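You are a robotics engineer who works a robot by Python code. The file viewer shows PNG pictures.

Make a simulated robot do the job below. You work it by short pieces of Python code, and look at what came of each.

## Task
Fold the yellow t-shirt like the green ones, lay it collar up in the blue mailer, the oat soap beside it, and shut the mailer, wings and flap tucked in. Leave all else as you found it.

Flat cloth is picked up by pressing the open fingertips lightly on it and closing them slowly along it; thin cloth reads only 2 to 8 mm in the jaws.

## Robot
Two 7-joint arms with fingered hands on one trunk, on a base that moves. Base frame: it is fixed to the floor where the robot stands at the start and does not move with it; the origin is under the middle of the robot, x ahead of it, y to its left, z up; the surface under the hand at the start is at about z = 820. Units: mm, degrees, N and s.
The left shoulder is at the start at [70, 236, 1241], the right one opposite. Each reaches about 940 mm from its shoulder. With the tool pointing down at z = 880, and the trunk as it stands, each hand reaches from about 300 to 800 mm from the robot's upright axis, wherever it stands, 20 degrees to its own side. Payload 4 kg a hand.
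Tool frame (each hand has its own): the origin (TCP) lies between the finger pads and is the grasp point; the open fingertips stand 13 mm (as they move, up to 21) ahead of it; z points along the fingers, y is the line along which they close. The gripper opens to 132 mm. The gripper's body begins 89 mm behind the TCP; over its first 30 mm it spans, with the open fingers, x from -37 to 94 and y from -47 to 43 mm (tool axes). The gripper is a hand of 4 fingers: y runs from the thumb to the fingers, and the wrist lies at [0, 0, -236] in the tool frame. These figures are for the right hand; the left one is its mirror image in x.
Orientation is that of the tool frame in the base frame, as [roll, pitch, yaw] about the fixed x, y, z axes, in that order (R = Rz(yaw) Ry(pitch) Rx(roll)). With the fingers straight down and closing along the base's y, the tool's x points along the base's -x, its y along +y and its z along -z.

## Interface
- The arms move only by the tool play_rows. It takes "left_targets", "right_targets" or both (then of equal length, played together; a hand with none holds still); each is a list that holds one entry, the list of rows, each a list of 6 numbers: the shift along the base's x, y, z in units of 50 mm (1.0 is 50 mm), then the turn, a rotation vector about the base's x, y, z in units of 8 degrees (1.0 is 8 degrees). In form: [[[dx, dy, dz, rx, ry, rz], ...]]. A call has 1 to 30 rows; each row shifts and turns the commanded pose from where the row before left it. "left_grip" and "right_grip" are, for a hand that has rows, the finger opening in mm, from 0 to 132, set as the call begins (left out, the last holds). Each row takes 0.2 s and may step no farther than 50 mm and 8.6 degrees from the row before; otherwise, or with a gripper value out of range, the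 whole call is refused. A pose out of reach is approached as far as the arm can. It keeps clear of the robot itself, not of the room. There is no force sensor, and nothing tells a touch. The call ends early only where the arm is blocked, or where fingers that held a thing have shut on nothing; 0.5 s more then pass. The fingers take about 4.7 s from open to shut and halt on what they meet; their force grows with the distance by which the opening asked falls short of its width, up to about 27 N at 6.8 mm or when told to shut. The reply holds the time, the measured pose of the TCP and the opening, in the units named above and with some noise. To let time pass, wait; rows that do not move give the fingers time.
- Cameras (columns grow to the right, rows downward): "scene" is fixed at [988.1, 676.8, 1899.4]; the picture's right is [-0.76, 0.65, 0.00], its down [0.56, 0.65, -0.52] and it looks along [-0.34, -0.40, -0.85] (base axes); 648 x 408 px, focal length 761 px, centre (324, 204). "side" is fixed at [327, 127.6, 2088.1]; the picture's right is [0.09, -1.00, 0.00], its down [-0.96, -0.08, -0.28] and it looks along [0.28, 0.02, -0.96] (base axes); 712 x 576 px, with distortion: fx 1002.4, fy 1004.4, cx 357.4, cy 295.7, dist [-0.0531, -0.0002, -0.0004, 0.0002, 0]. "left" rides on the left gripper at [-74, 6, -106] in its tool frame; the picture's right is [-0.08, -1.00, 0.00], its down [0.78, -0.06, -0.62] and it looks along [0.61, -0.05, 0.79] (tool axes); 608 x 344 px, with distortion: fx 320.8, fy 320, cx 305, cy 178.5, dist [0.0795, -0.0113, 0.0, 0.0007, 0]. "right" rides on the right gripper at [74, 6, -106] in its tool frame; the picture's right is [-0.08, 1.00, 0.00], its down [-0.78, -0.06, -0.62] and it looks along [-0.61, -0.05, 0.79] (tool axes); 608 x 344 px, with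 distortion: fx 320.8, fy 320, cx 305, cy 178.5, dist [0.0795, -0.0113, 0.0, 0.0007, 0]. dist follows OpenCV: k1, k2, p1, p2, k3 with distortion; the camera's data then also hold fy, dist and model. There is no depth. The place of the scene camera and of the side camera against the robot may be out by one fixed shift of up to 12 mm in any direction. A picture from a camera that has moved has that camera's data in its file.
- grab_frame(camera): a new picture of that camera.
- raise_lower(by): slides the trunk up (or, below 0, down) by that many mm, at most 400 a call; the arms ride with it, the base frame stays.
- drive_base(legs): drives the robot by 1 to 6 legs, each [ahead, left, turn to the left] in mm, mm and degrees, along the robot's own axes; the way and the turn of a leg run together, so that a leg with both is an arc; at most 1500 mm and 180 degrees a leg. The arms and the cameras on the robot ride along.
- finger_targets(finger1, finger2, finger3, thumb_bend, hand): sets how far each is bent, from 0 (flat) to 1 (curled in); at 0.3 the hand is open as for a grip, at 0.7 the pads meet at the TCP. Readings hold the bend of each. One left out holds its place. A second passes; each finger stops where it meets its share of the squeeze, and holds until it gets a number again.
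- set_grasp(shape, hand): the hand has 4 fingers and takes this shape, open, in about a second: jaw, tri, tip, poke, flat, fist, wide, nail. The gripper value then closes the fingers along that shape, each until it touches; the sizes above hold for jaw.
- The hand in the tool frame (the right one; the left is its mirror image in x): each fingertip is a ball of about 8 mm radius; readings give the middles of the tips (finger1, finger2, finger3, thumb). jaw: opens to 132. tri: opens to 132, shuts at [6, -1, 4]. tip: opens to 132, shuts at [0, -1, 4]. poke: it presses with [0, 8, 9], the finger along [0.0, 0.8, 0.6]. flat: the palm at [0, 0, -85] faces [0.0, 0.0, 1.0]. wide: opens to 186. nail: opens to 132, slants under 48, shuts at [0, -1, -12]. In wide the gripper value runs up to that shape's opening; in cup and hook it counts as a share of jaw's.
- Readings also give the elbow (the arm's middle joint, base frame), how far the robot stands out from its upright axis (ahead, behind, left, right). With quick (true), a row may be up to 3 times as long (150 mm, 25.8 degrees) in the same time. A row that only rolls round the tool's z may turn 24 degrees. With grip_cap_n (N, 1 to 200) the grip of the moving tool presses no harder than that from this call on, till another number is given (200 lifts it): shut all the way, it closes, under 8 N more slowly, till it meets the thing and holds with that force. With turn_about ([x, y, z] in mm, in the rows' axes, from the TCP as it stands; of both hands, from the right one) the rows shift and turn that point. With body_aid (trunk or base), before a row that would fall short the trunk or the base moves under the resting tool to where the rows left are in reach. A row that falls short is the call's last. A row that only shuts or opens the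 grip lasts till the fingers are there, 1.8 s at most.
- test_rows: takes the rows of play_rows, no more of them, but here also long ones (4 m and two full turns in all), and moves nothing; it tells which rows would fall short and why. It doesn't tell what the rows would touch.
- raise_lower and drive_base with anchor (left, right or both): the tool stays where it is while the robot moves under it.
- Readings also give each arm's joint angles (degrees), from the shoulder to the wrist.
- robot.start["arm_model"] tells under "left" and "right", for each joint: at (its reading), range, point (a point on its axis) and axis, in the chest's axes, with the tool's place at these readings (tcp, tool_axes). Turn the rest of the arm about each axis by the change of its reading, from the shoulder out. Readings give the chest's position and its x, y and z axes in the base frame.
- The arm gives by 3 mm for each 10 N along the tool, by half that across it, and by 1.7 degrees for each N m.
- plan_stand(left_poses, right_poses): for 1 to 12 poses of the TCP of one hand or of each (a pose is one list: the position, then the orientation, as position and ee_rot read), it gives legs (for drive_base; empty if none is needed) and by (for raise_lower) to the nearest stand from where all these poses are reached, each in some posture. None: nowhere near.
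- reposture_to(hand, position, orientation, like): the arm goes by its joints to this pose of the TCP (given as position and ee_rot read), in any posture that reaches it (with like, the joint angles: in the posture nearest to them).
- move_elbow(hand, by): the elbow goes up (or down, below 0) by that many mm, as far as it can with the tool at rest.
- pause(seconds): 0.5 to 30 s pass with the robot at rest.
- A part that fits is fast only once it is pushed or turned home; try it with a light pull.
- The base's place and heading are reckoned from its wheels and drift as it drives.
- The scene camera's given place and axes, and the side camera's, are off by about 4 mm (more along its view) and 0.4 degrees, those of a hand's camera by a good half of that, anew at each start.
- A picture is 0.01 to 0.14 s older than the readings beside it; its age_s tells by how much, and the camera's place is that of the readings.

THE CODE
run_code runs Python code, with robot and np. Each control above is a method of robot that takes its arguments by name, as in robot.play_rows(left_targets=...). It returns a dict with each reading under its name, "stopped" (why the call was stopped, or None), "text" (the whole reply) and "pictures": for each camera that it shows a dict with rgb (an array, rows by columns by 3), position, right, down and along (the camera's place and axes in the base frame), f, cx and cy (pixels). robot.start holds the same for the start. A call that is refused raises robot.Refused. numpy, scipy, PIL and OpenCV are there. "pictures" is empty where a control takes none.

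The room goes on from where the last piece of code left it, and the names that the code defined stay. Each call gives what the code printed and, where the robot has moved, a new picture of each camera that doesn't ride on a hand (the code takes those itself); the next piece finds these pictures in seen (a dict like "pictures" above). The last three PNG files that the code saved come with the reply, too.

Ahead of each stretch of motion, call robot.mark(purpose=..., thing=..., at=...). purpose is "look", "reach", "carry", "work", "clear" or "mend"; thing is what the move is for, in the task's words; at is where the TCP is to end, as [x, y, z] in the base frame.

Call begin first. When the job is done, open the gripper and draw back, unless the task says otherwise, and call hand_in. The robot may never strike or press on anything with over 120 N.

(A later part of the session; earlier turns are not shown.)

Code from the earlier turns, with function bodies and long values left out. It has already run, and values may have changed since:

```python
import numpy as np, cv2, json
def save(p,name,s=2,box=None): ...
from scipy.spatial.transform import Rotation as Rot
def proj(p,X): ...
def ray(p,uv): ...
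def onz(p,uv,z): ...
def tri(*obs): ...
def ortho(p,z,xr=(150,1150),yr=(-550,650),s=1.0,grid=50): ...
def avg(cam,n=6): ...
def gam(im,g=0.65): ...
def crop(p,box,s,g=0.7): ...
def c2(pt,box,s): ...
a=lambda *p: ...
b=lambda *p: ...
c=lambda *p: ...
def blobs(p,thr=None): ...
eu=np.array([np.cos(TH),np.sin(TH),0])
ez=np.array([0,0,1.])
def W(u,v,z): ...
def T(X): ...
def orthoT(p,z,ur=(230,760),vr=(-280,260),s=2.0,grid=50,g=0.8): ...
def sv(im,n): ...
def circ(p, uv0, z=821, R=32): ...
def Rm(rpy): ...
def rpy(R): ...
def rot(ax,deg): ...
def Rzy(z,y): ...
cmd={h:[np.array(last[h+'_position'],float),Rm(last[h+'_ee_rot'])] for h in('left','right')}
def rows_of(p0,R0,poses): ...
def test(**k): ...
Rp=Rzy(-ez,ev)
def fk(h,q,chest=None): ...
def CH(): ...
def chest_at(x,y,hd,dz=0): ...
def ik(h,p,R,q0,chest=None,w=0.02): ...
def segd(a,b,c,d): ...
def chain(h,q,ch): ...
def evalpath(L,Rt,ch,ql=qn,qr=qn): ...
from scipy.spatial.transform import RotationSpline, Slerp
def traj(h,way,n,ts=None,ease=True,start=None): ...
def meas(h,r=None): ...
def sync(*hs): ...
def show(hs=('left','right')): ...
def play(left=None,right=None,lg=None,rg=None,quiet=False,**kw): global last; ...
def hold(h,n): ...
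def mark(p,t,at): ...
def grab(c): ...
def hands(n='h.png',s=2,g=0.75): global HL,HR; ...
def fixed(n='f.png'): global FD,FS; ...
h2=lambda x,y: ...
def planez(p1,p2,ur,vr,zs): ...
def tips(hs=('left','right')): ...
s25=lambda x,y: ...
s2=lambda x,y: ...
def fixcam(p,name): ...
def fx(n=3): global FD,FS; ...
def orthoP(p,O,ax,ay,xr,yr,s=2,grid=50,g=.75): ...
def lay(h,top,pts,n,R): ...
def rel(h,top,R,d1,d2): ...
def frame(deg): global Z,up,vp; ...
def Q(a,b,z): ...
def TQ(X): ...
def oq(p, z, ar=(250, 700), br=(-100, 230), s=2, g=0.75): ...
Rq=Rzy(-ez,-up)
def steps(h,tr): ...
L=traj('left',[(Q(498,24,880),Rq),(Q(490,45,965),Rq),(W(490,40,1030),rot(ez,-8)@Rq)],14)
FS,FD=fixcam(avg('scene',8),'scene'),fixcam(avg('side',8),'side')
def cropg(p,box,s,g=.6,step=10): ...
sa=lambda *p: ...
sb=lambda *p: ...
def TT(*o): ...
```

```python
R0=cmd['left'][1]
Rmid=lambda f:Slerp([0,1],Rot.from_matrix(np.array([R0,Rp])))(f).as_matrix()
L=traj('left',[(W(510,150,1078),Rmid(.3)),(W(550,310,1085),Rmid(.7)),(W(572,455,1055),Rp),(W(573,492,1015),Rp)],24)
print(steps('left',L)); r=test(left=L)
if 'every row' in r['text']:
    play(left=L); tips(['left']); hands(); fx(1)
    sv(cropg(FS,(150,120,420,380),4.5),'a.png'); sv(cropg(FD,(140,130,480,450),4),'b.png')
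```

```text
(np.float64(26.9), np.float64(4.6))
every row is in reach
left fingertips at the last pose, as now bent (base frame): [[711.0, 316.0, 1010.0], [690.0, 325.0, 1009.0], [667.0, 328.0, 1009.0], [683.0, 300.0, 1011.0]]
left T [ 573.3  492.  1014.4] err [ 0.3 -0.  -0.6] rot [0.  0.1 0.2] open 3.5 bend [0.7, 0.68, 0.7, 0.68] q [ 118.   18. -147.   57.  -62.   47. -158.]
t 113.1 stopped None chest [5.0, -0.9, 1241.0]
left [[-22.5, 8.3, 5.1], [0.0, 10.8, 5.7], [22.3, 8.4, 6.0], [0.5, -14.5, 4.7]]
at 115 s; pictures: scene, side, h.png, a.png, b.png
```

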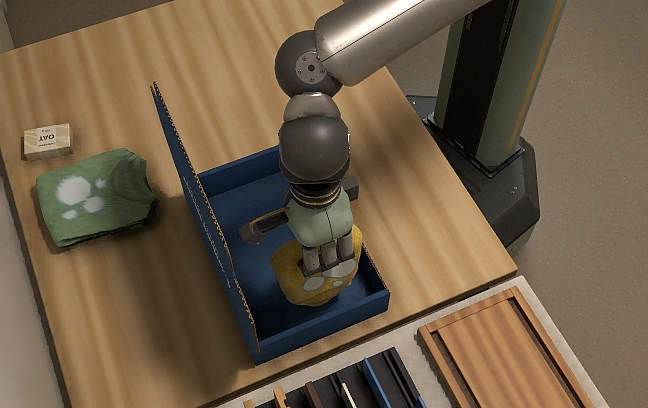

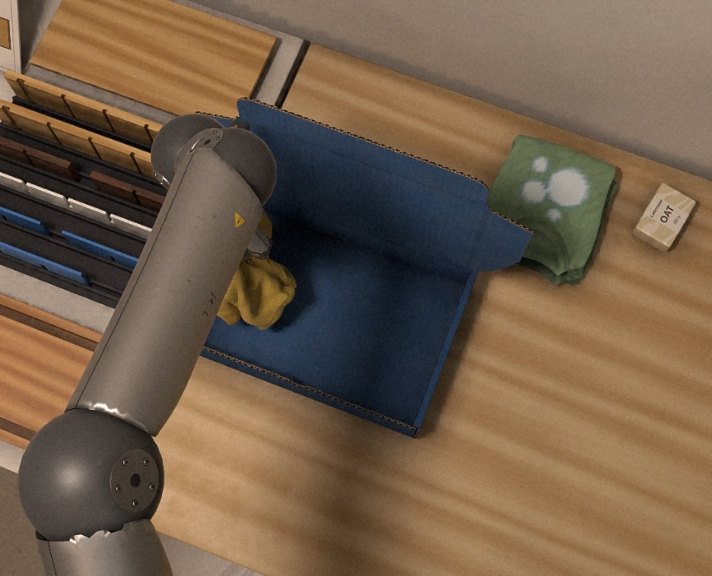

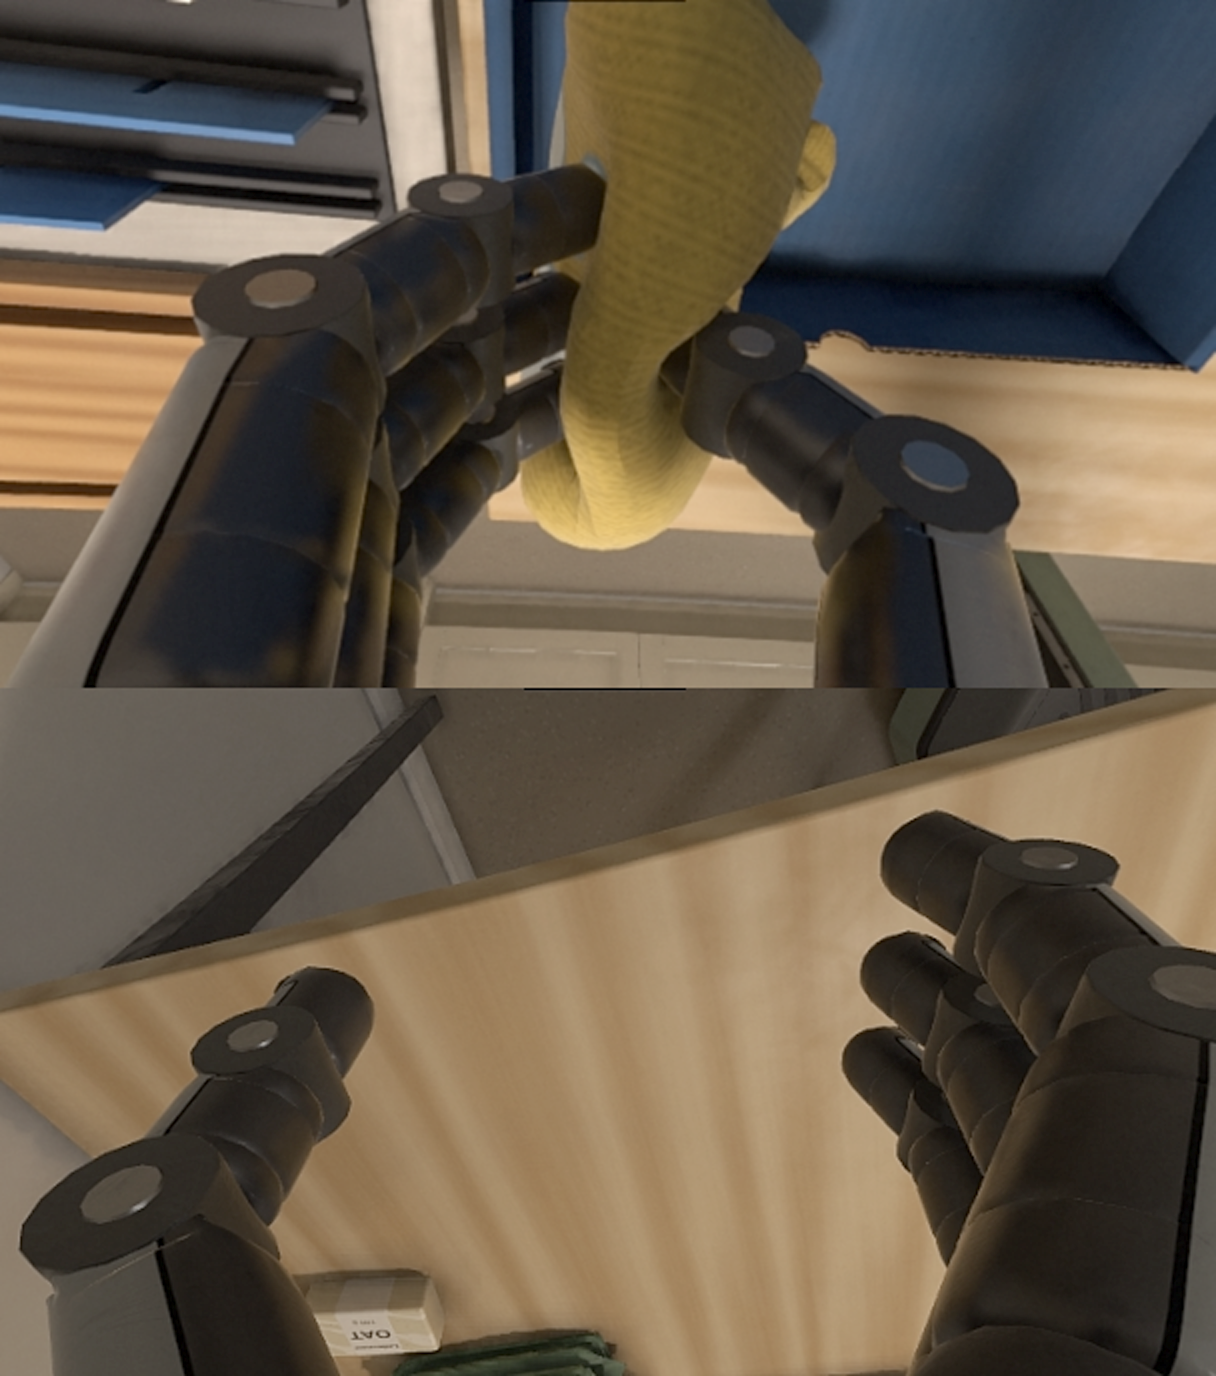

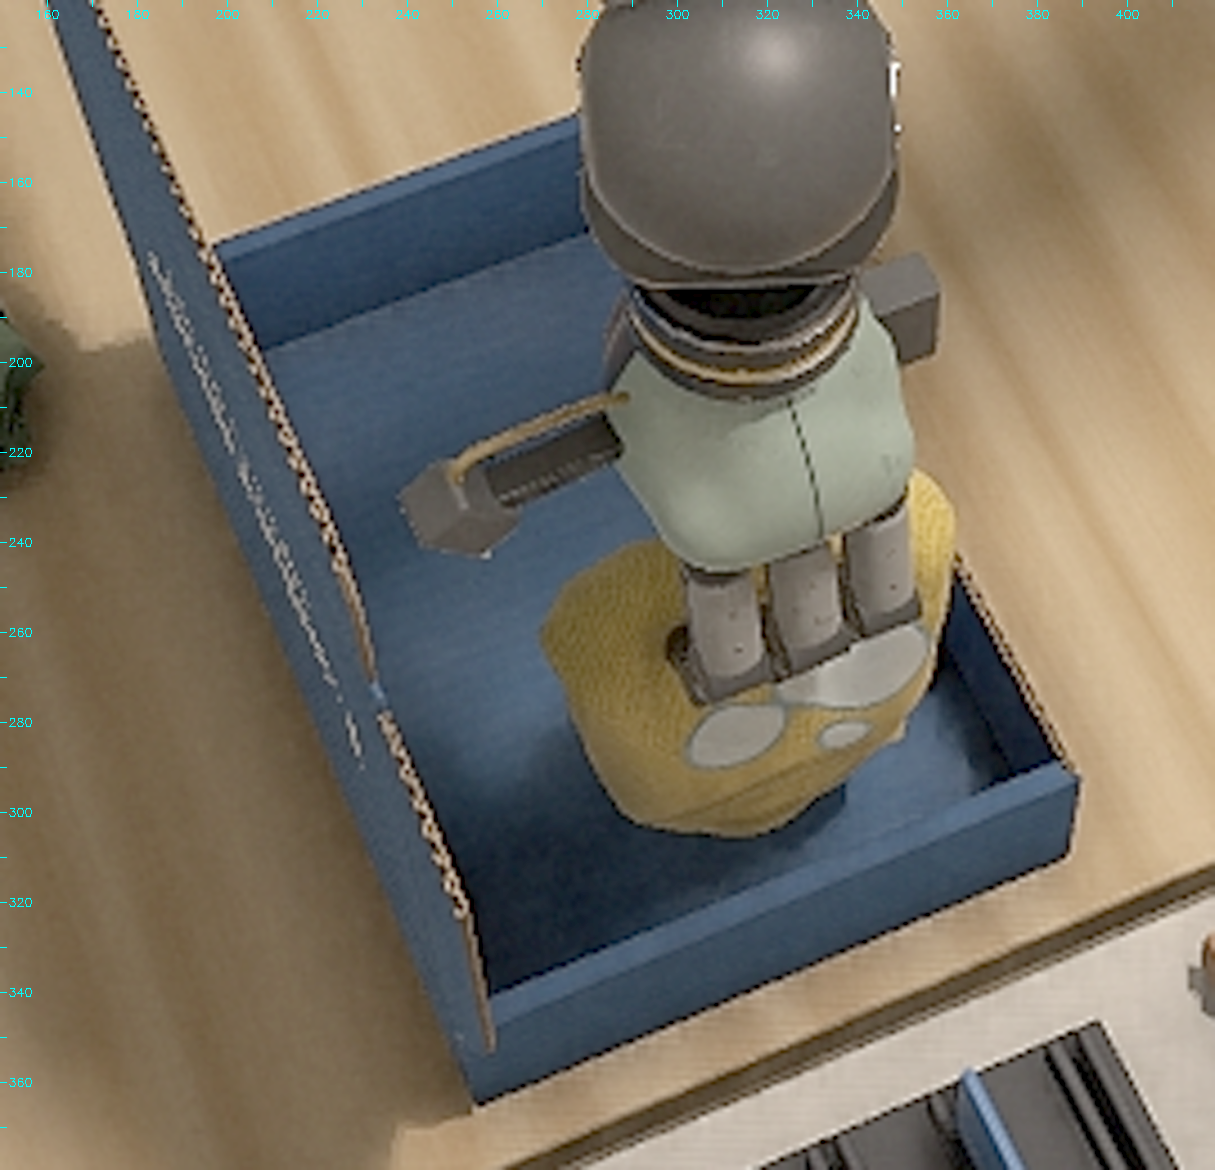

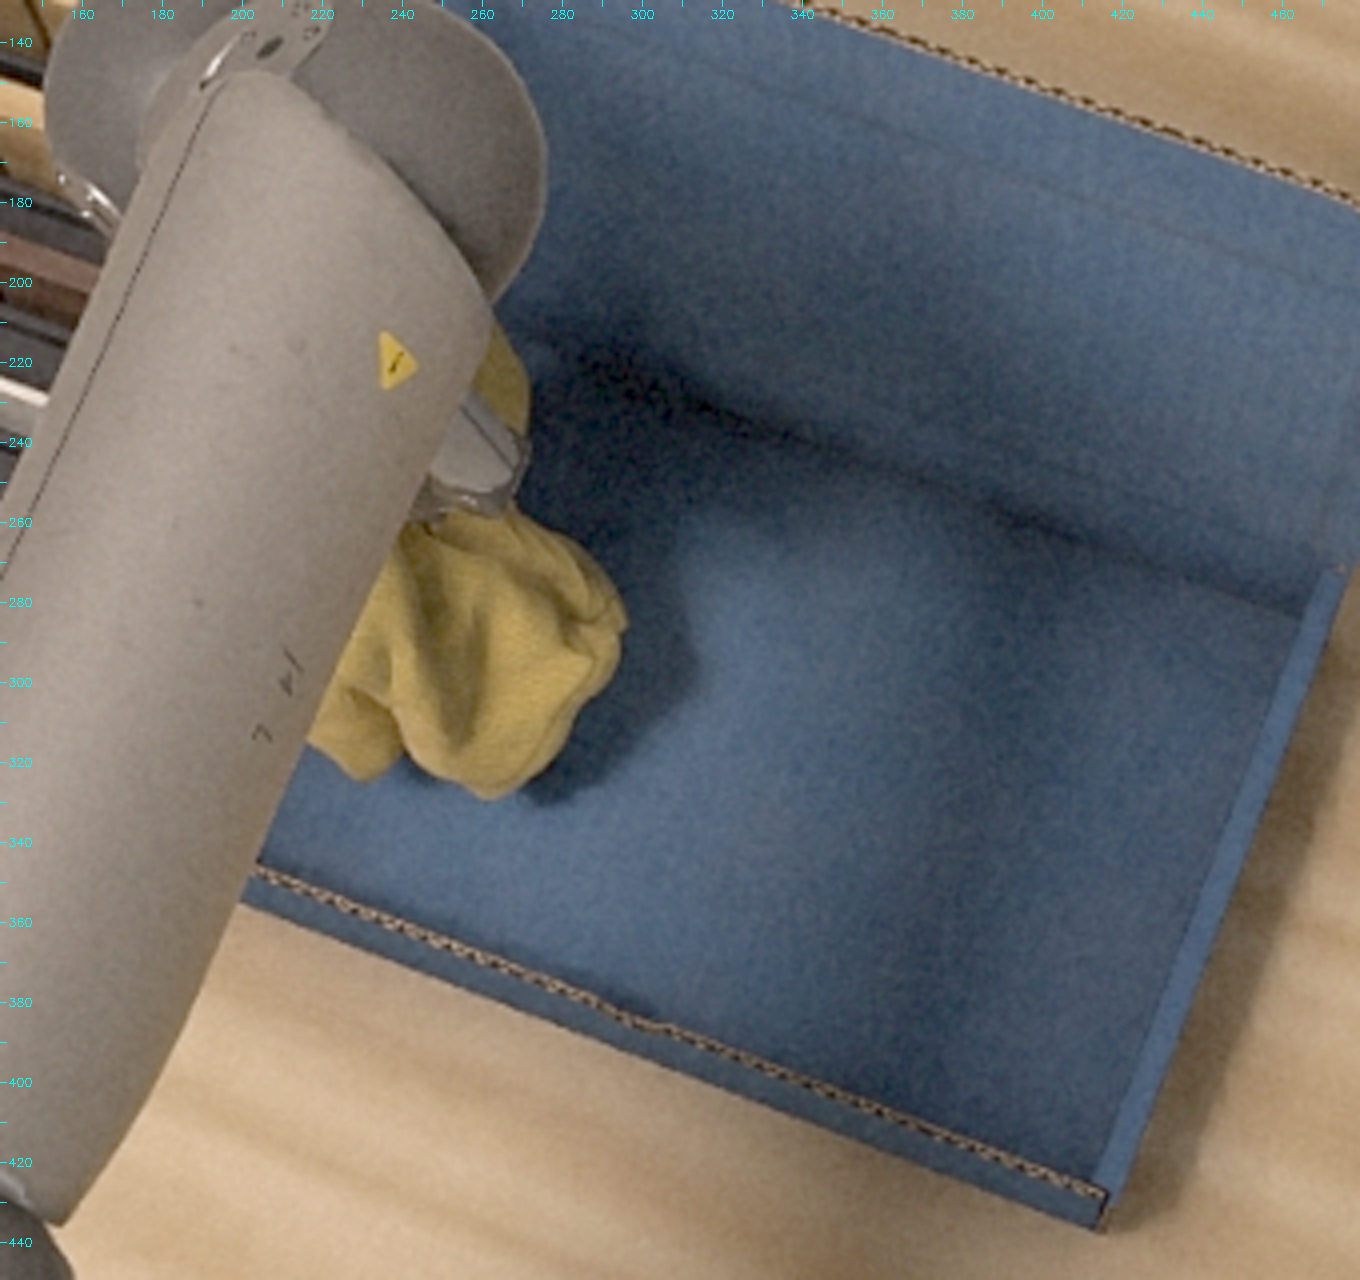

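```python
Rt=lambda d:rot(eu,d)@Rp
L=traj('left',[(W(573,470,1000),Rt(22)),(W(573,438,972),Rt(44))],11)
r=test(left=L+[(W(573,400,925),Rt(44)),(W(573,352,860),Rt(32))])
if 'every row' in r['text']:
    play(left=L); tips(['left']); hands(); fx(1)
    sv(cropg(FS,(150,120,420,380),4.5),'a.png'); sv(cropg(FD,(140,130,480,450),4),'b.png')
```

```text
every row is in reach
left fingertips at the last pose, as now bent (base frame): [[673.0, 183.0, 860.0], [652.0, 192.0, 861.0], [629.0, 196.0, 859.0], [645.0, 170.0, 848.0]]
left T [573.4 437.1 971.8] err [ 0.4 -0.9 -0.2] rot [ 0.2  0.2 -0.2] open 3.2 bend [0.7, 0.68, 0.7, 0.68] q [ 111.   -4. -147.   68.  -79.   12. -135.]
t 117.5 stopped None chest [5.2, -2.1, 1241.1]
left [[-22.5, 8.3, 5.1], [0.0, 10.8, 5.7], [22.3, 8.4, 6.0], [0.5, -14.5, 4.7]]
at 118 s; pictures: scene, side, h.png, a.png, b.png
```

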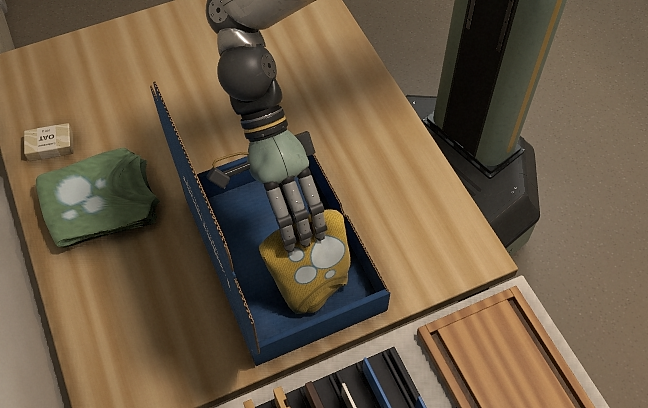

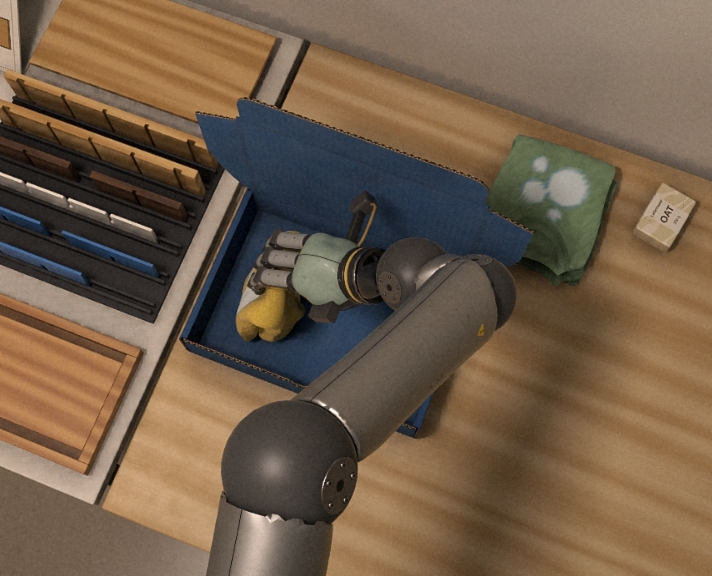

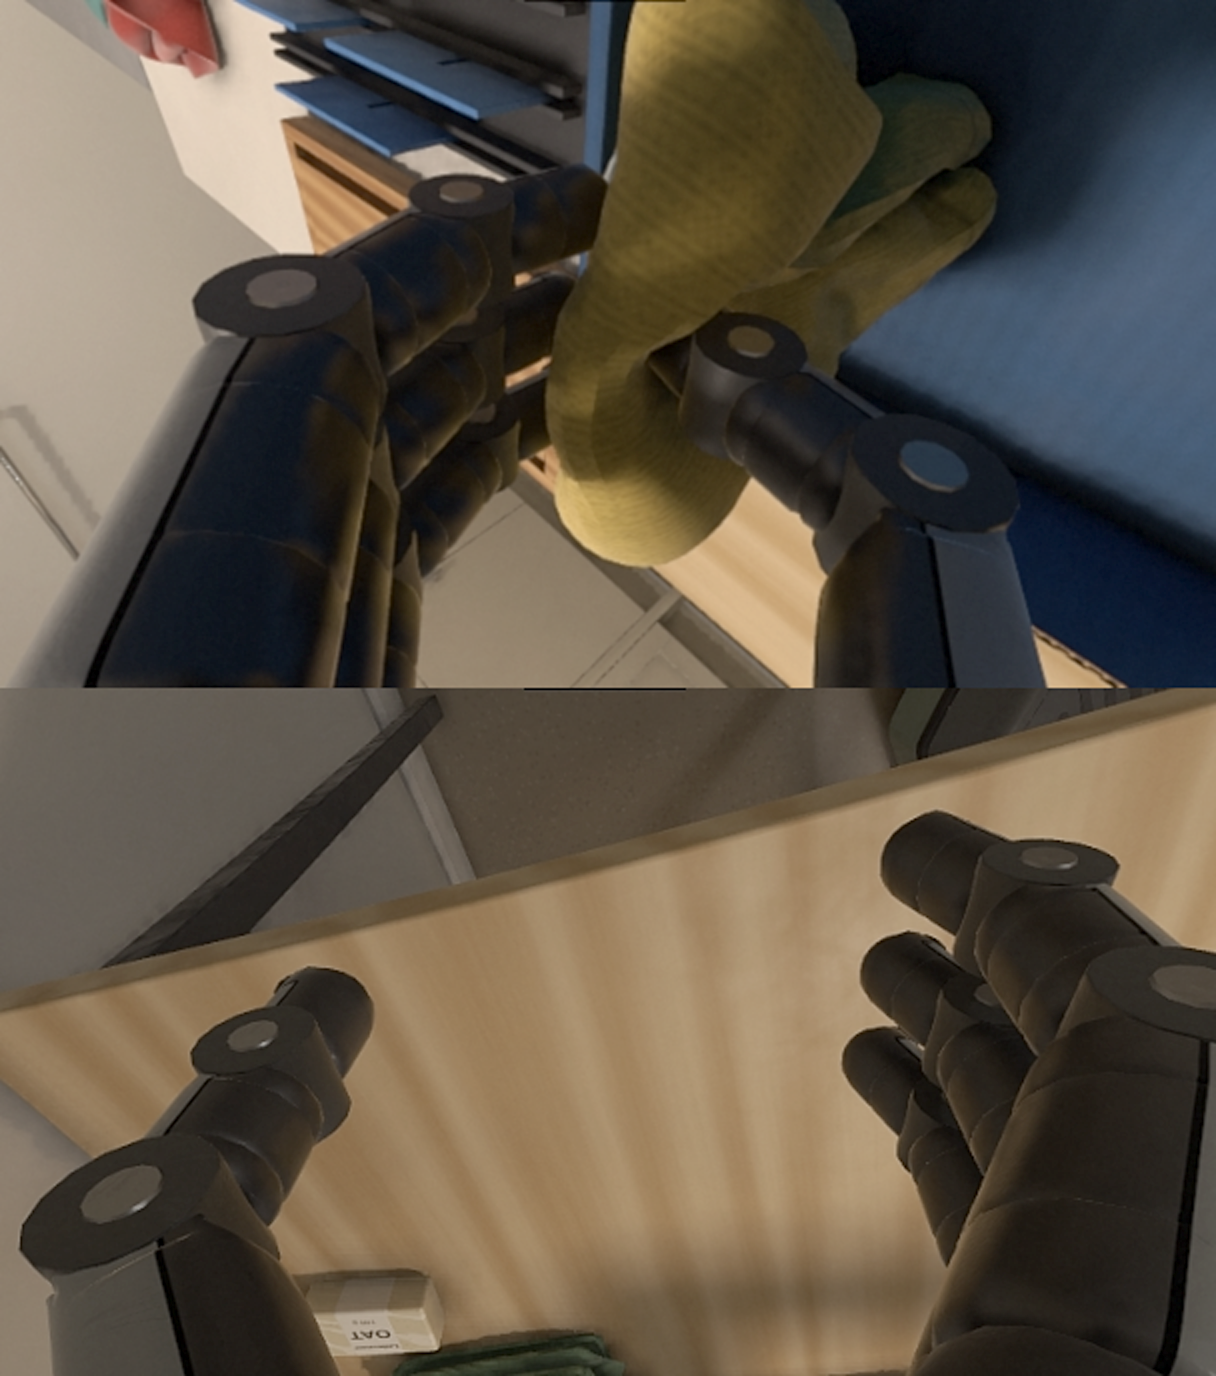

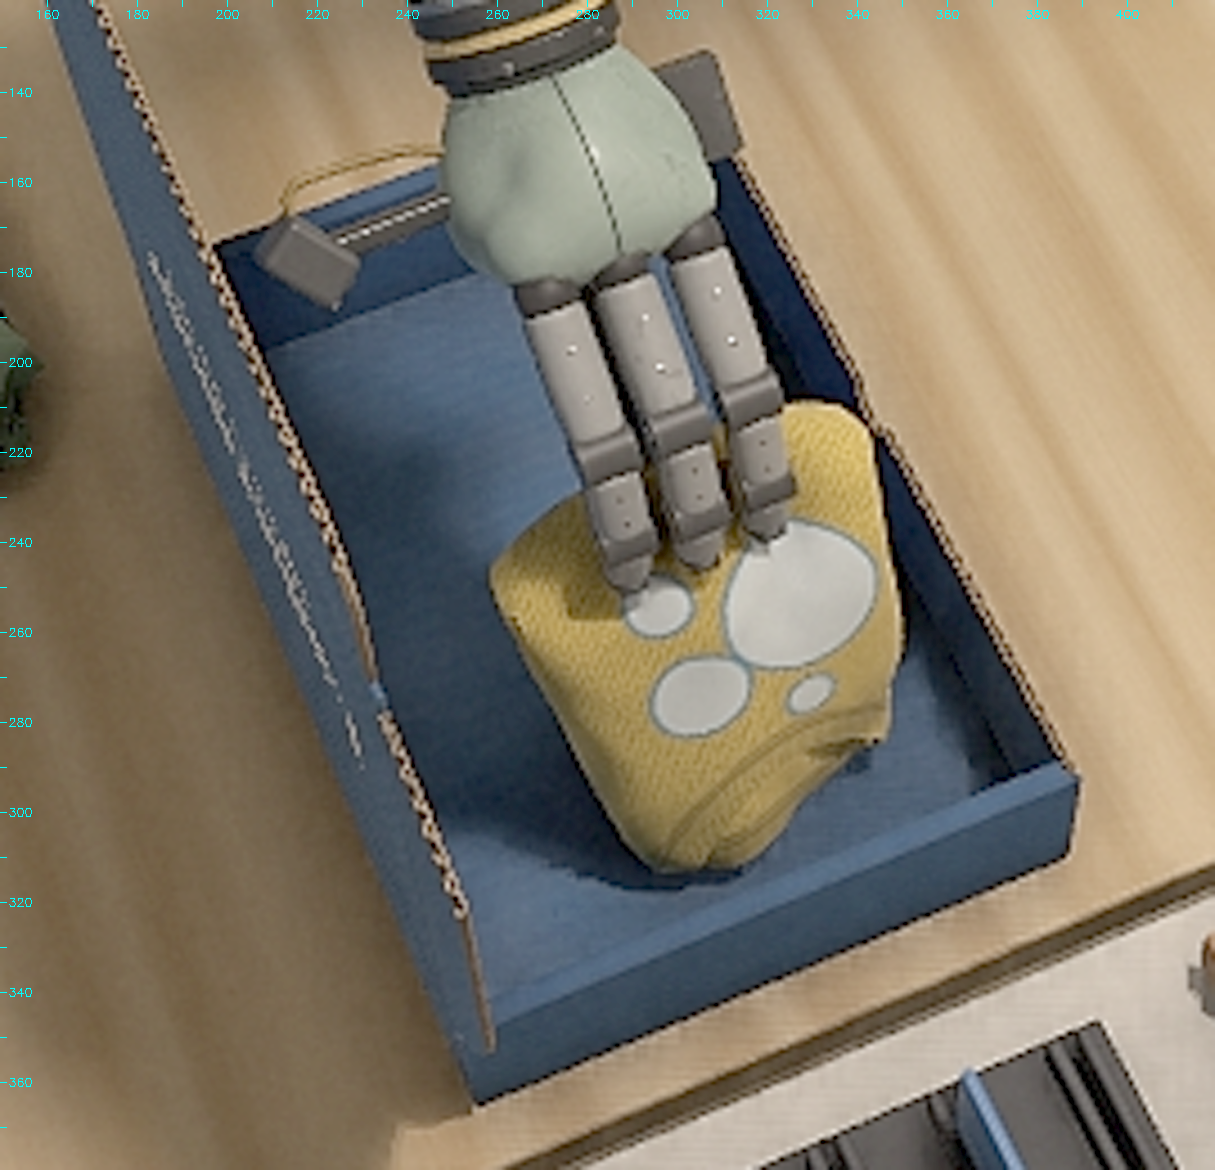

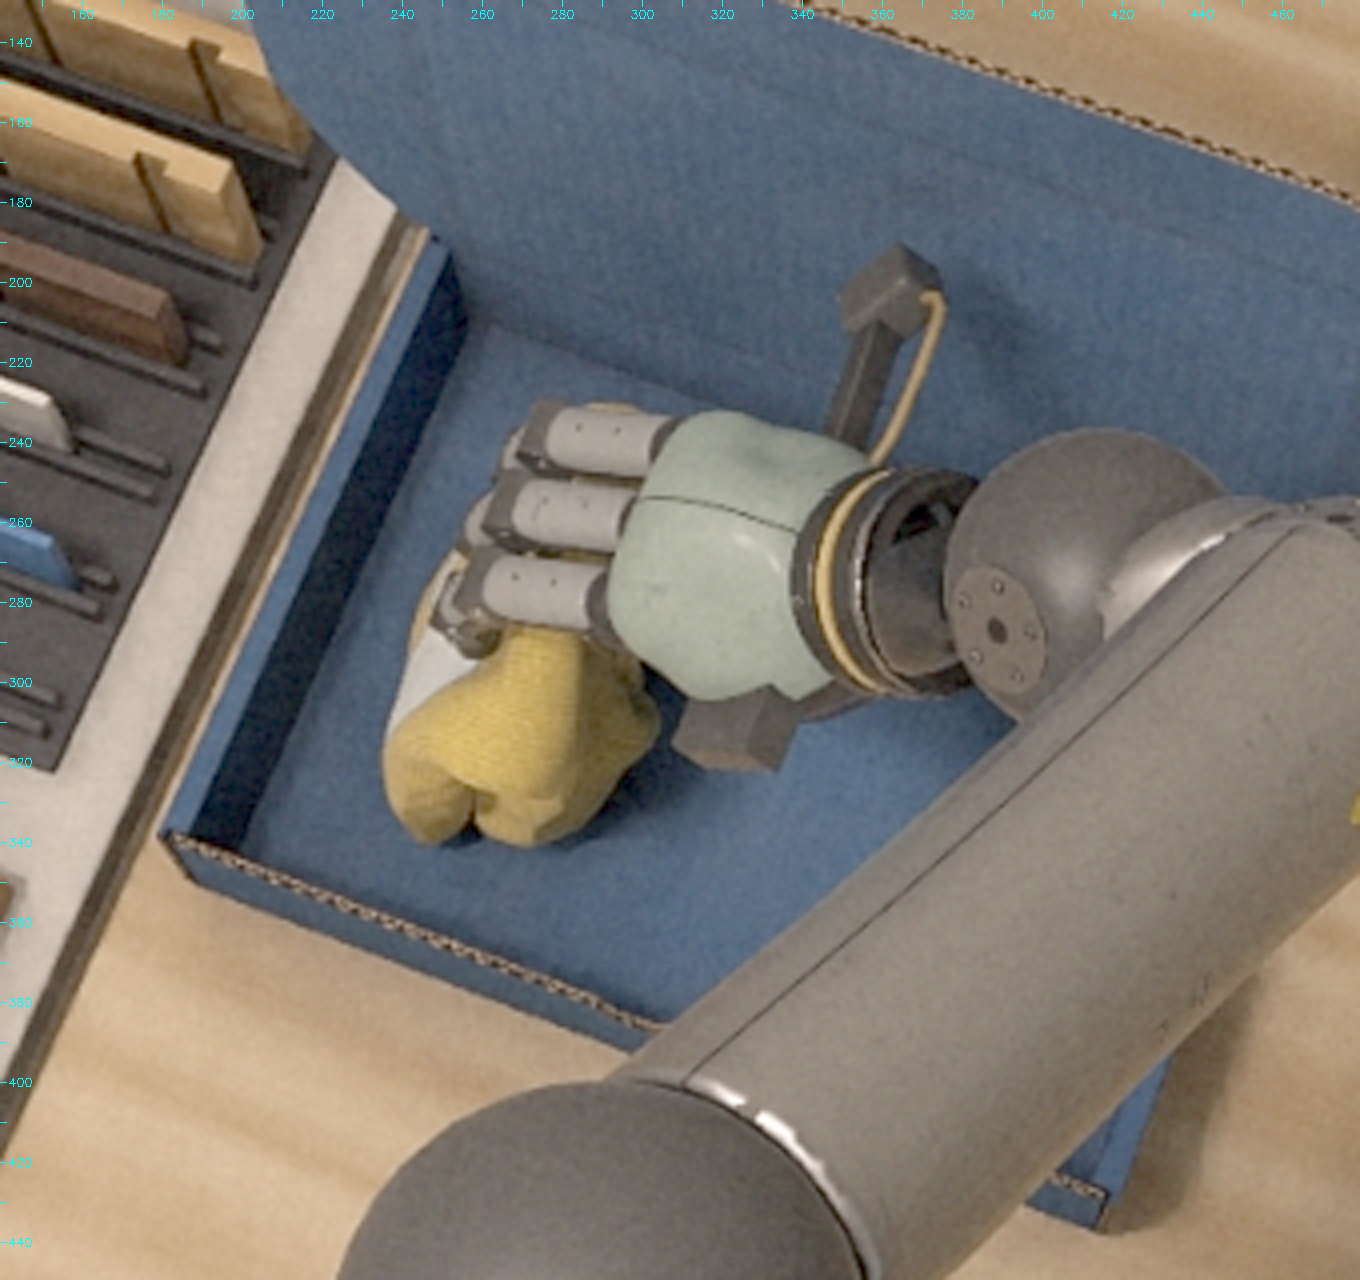

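```python
sa=lambda *p:c2(p,(150,120),4.5); sb=lambda *p:c2(p,(140,130),4)
print(TT((HL,h2(997,200)),(FD,sb(659,715))))
for z in (825,840): print(z,[T(onz(HL,h2(*p),z)).round(0).tolist() for p in [(992,120),(997,200),(915,73)]],[T(onz(FD,sb(*p),z)).round(0).tolist() for p in [(659,715),(530,845),(430,842)]],[T(onz(FS,sa(*p),z)).round(0).tolist() for p in [(715,870),(885,738)]])
print(TT((FS,sa(885,738)),(FD,sb(430,842))))
for z in (10,): print(T(HL['position']))
```

```text
(array([576.2, 409.5, 851.4]), array([3.1, 3.1]))
825 [[589.0, 422.0, 825.0], [567.0, 411.0, 825.0], [596.0, 449.0, 825.0]] [[583.0, 417.0, 825.0], [527.0, 440.0, 825.0], [517.0, 470.0, 825.0]] [[588.0, 489.0, 825.0], [515.0, 469.0, 825.0]]
840 [[592.0, 419.0, 840.0], [572.0, 409.0, 840.0], [599.0, 444.0, 840.0]] [[579.0, 414.0, 840.0], [524.0, 437.0, 840.0], [514.0, 467.0, 840.0]] [[591.0, 495.0, 840.0], [518.0, 475.0, 840.0]]
(array([515.6, 469.9, 828.5]), array([0.3, 0.3]))
[ 646.90622873  368.0699271  1052.6       ]
at 118 s; pictures: none, as the robot has not moved
```

```python
mark('carry','yellow t-shirt',W(574,308,857))
L=traj('left',[(W(574,450,988),Rt(44)),(W(574,472,986),Rt(44)),(W(574,470,968),Rt(44)),(W(574,420,932),Rt(36)),(W(574,362,893),Rt(22))],22)
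r=test(left=L+[(W(574,308,857),Rt(0))])
if 'every row' in r['text']:
    play(left=L); tips(['left']); hands(); fx(1)
    sv(cropg(FS,(150,120,420,380),4.5),'a.png'); sv(cropg(FD,(140,130,480,450),4),'b.png')
```

```text
every row is in reach
left fingertips at the last pose, as now bent (base frame): [[661.0, 139.0, 852.0], [640.0, 148.0, 851.0], [617.0, 151.0, 851.0], [632.0, 123.0, 853.0]]
left T [574.2 361.4 892.3] err [ 0.2 -0.6 -0.7] rot [ 0.2 -0.2  0. ] open 3.2 bend [0.7, 0.68, 0.7, 0.68] q [ 106.    3. -136.   69.  -70.   15. -134.]
t 122.4 stopped None chest [5.2, -2.0, 1241.1]
left [[-22.5, 8.3, 5.1], [-0.2, 10.3, 6.3], [22.3, 8.4, 6.0], [0.5, -14.5, 4.7]]
at 125 s; pictures: scene, side, h.png, a.png, b.png
```

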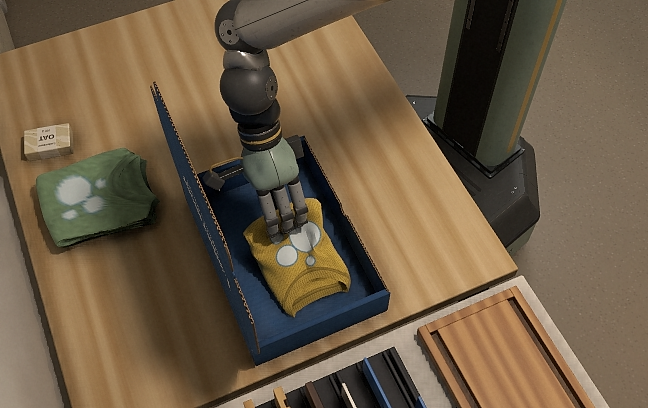

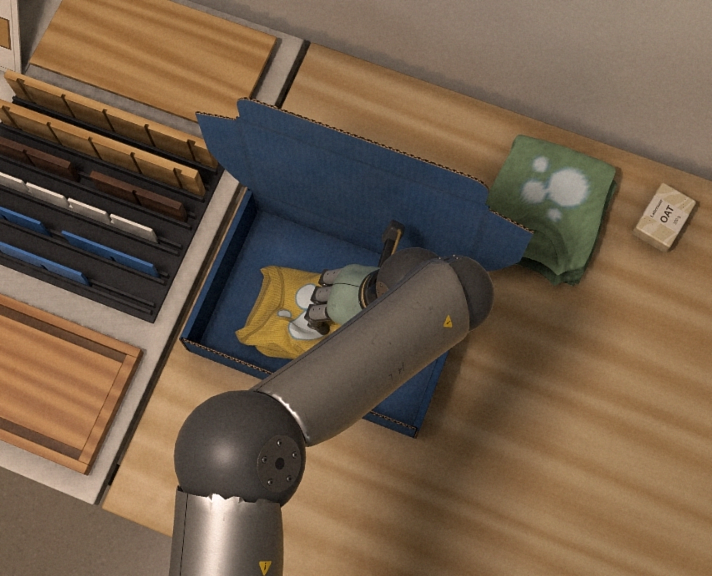

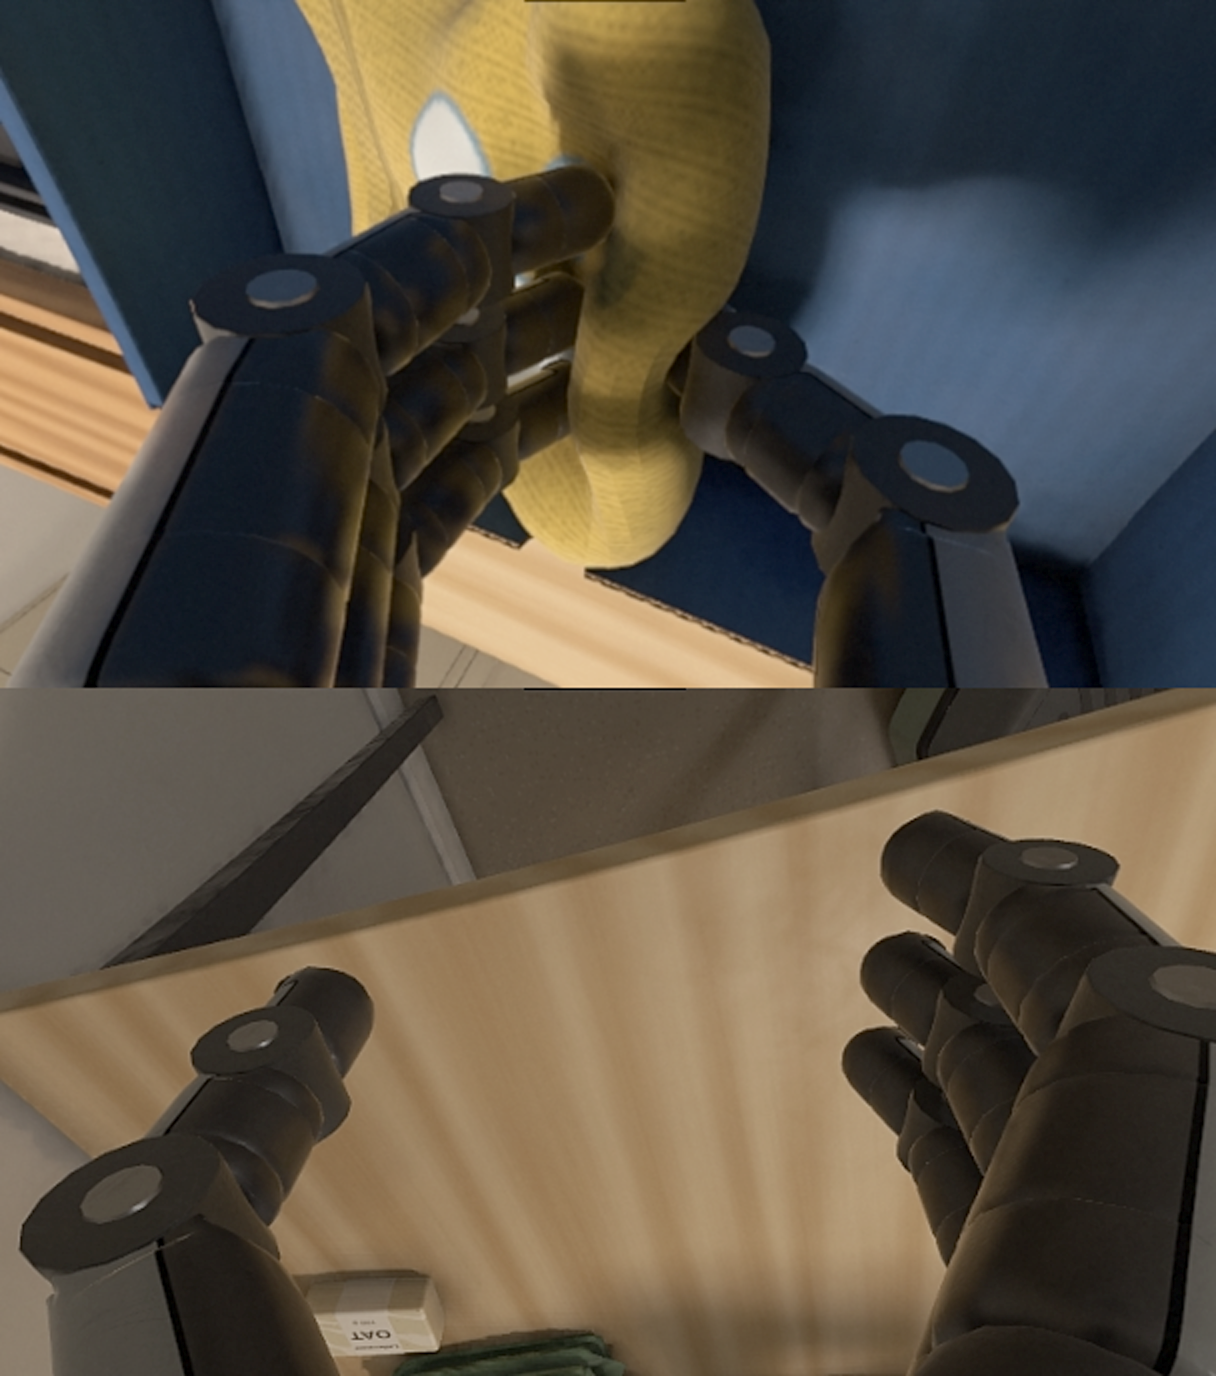

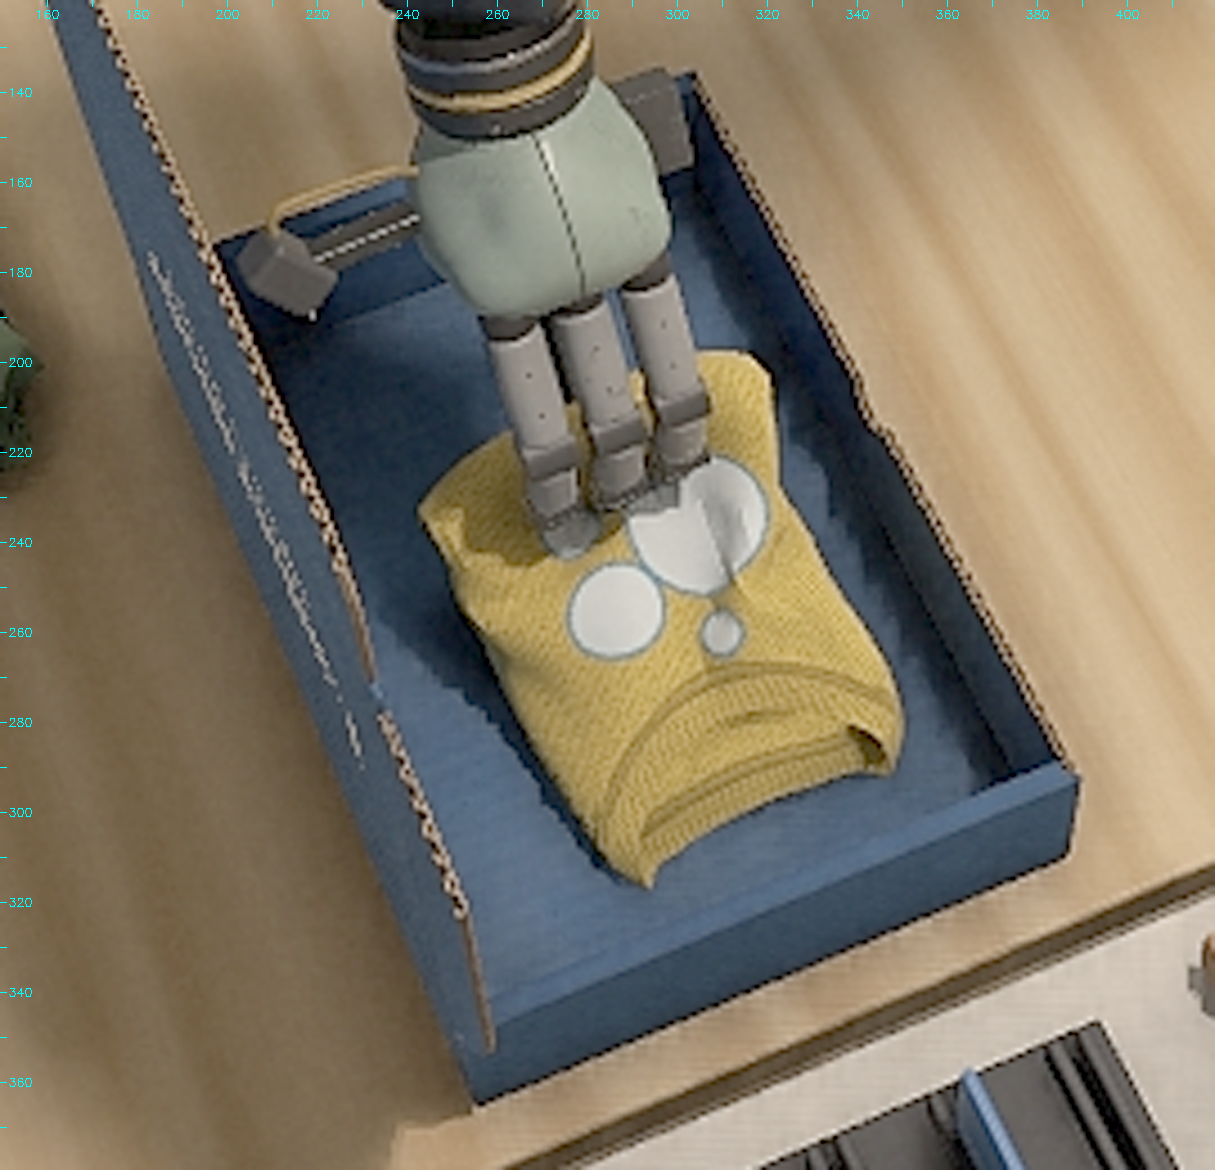

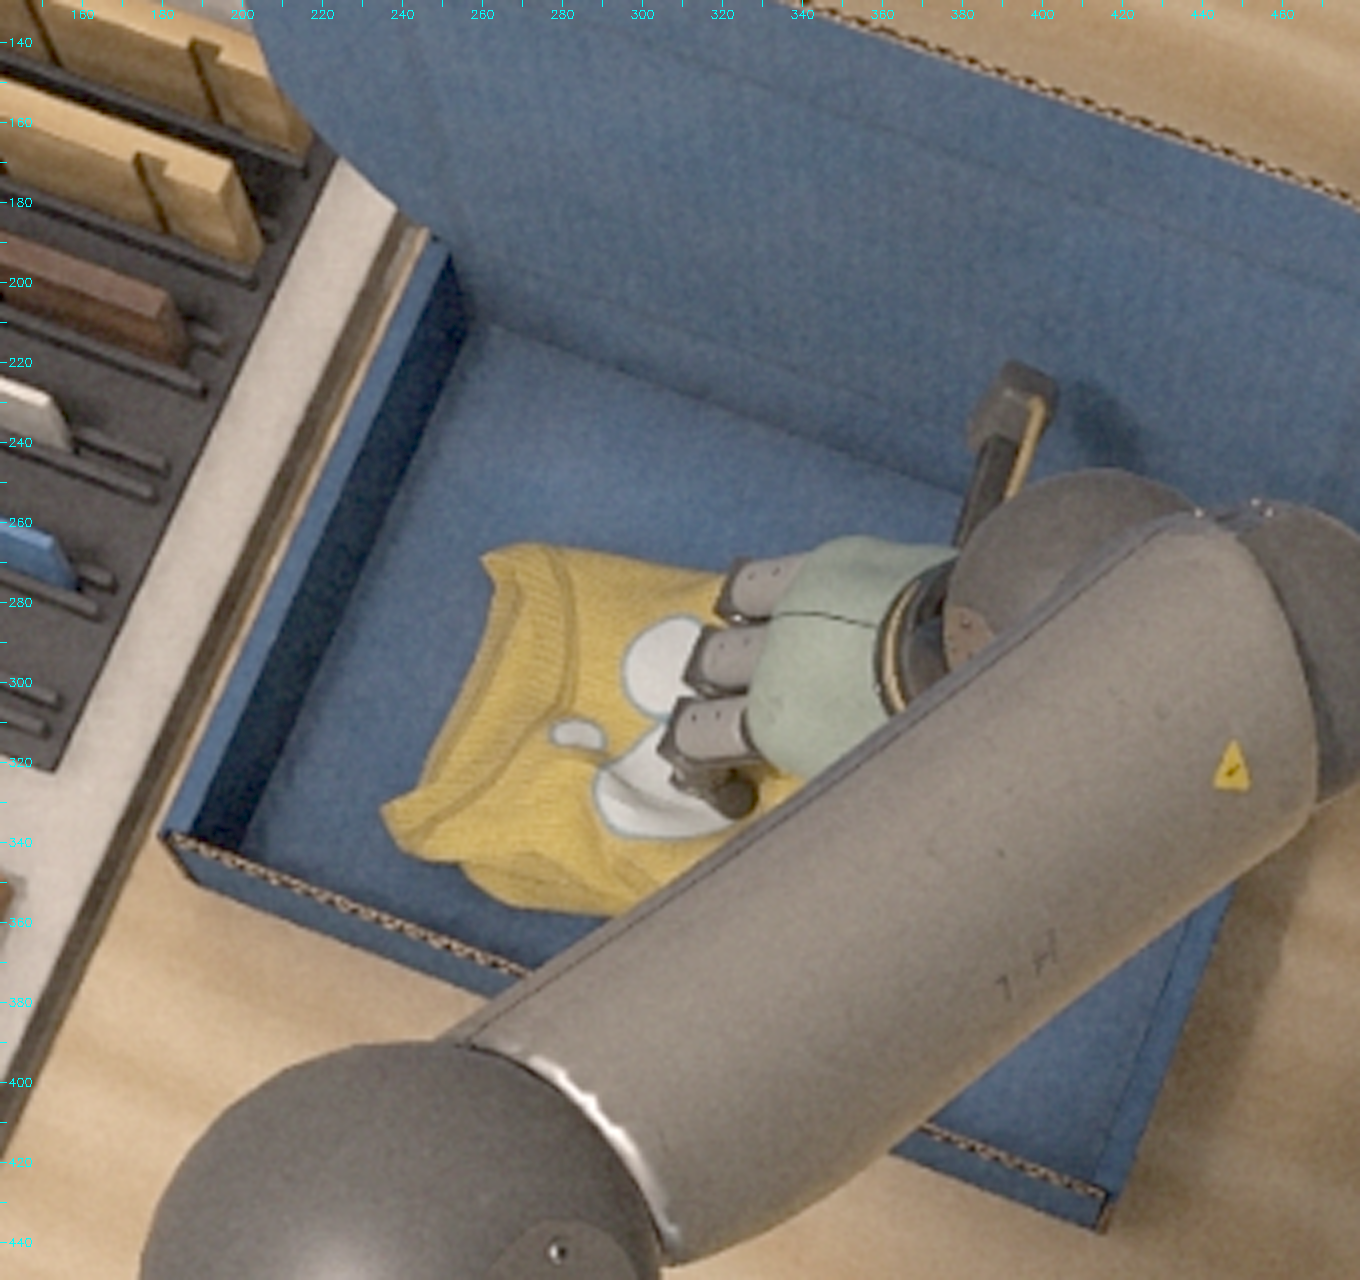

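```python
L=traj('left',[(W(577,332,875),Rt(9)),(W(579,311,862),Rt(0))],9)
play(left=L); tips(['left']); hands(); fx(1)
sv(cropg(FS,(150,120,420,380),4.5),'a.png'); sv(np.hstack([orthoT(p,845,(440,720),(200,560),2) for p in (FS,FD)]),'b.png')
```

```text
left T [578.6 311.1 861.8] err [-0.4  0.1 -0.2] rot [0.2 0.3 0.1] open 3.2 bend [0.7, 0.69, 0.7, 0.68] q [ 100.   13. -125.   67.  -63.   21. -140.]
t 130.8 stopped None chest [5.2, -1.4, 1240.6]
left [[-22.5, 8.3, 5.1], [-0.2, 10.3, 6.3], [22.3, 8.4, 6.0], [0.5, -14.5, 4.7]]
at 133 s; pictures: scene, side, h.png, a.png, b.png
```

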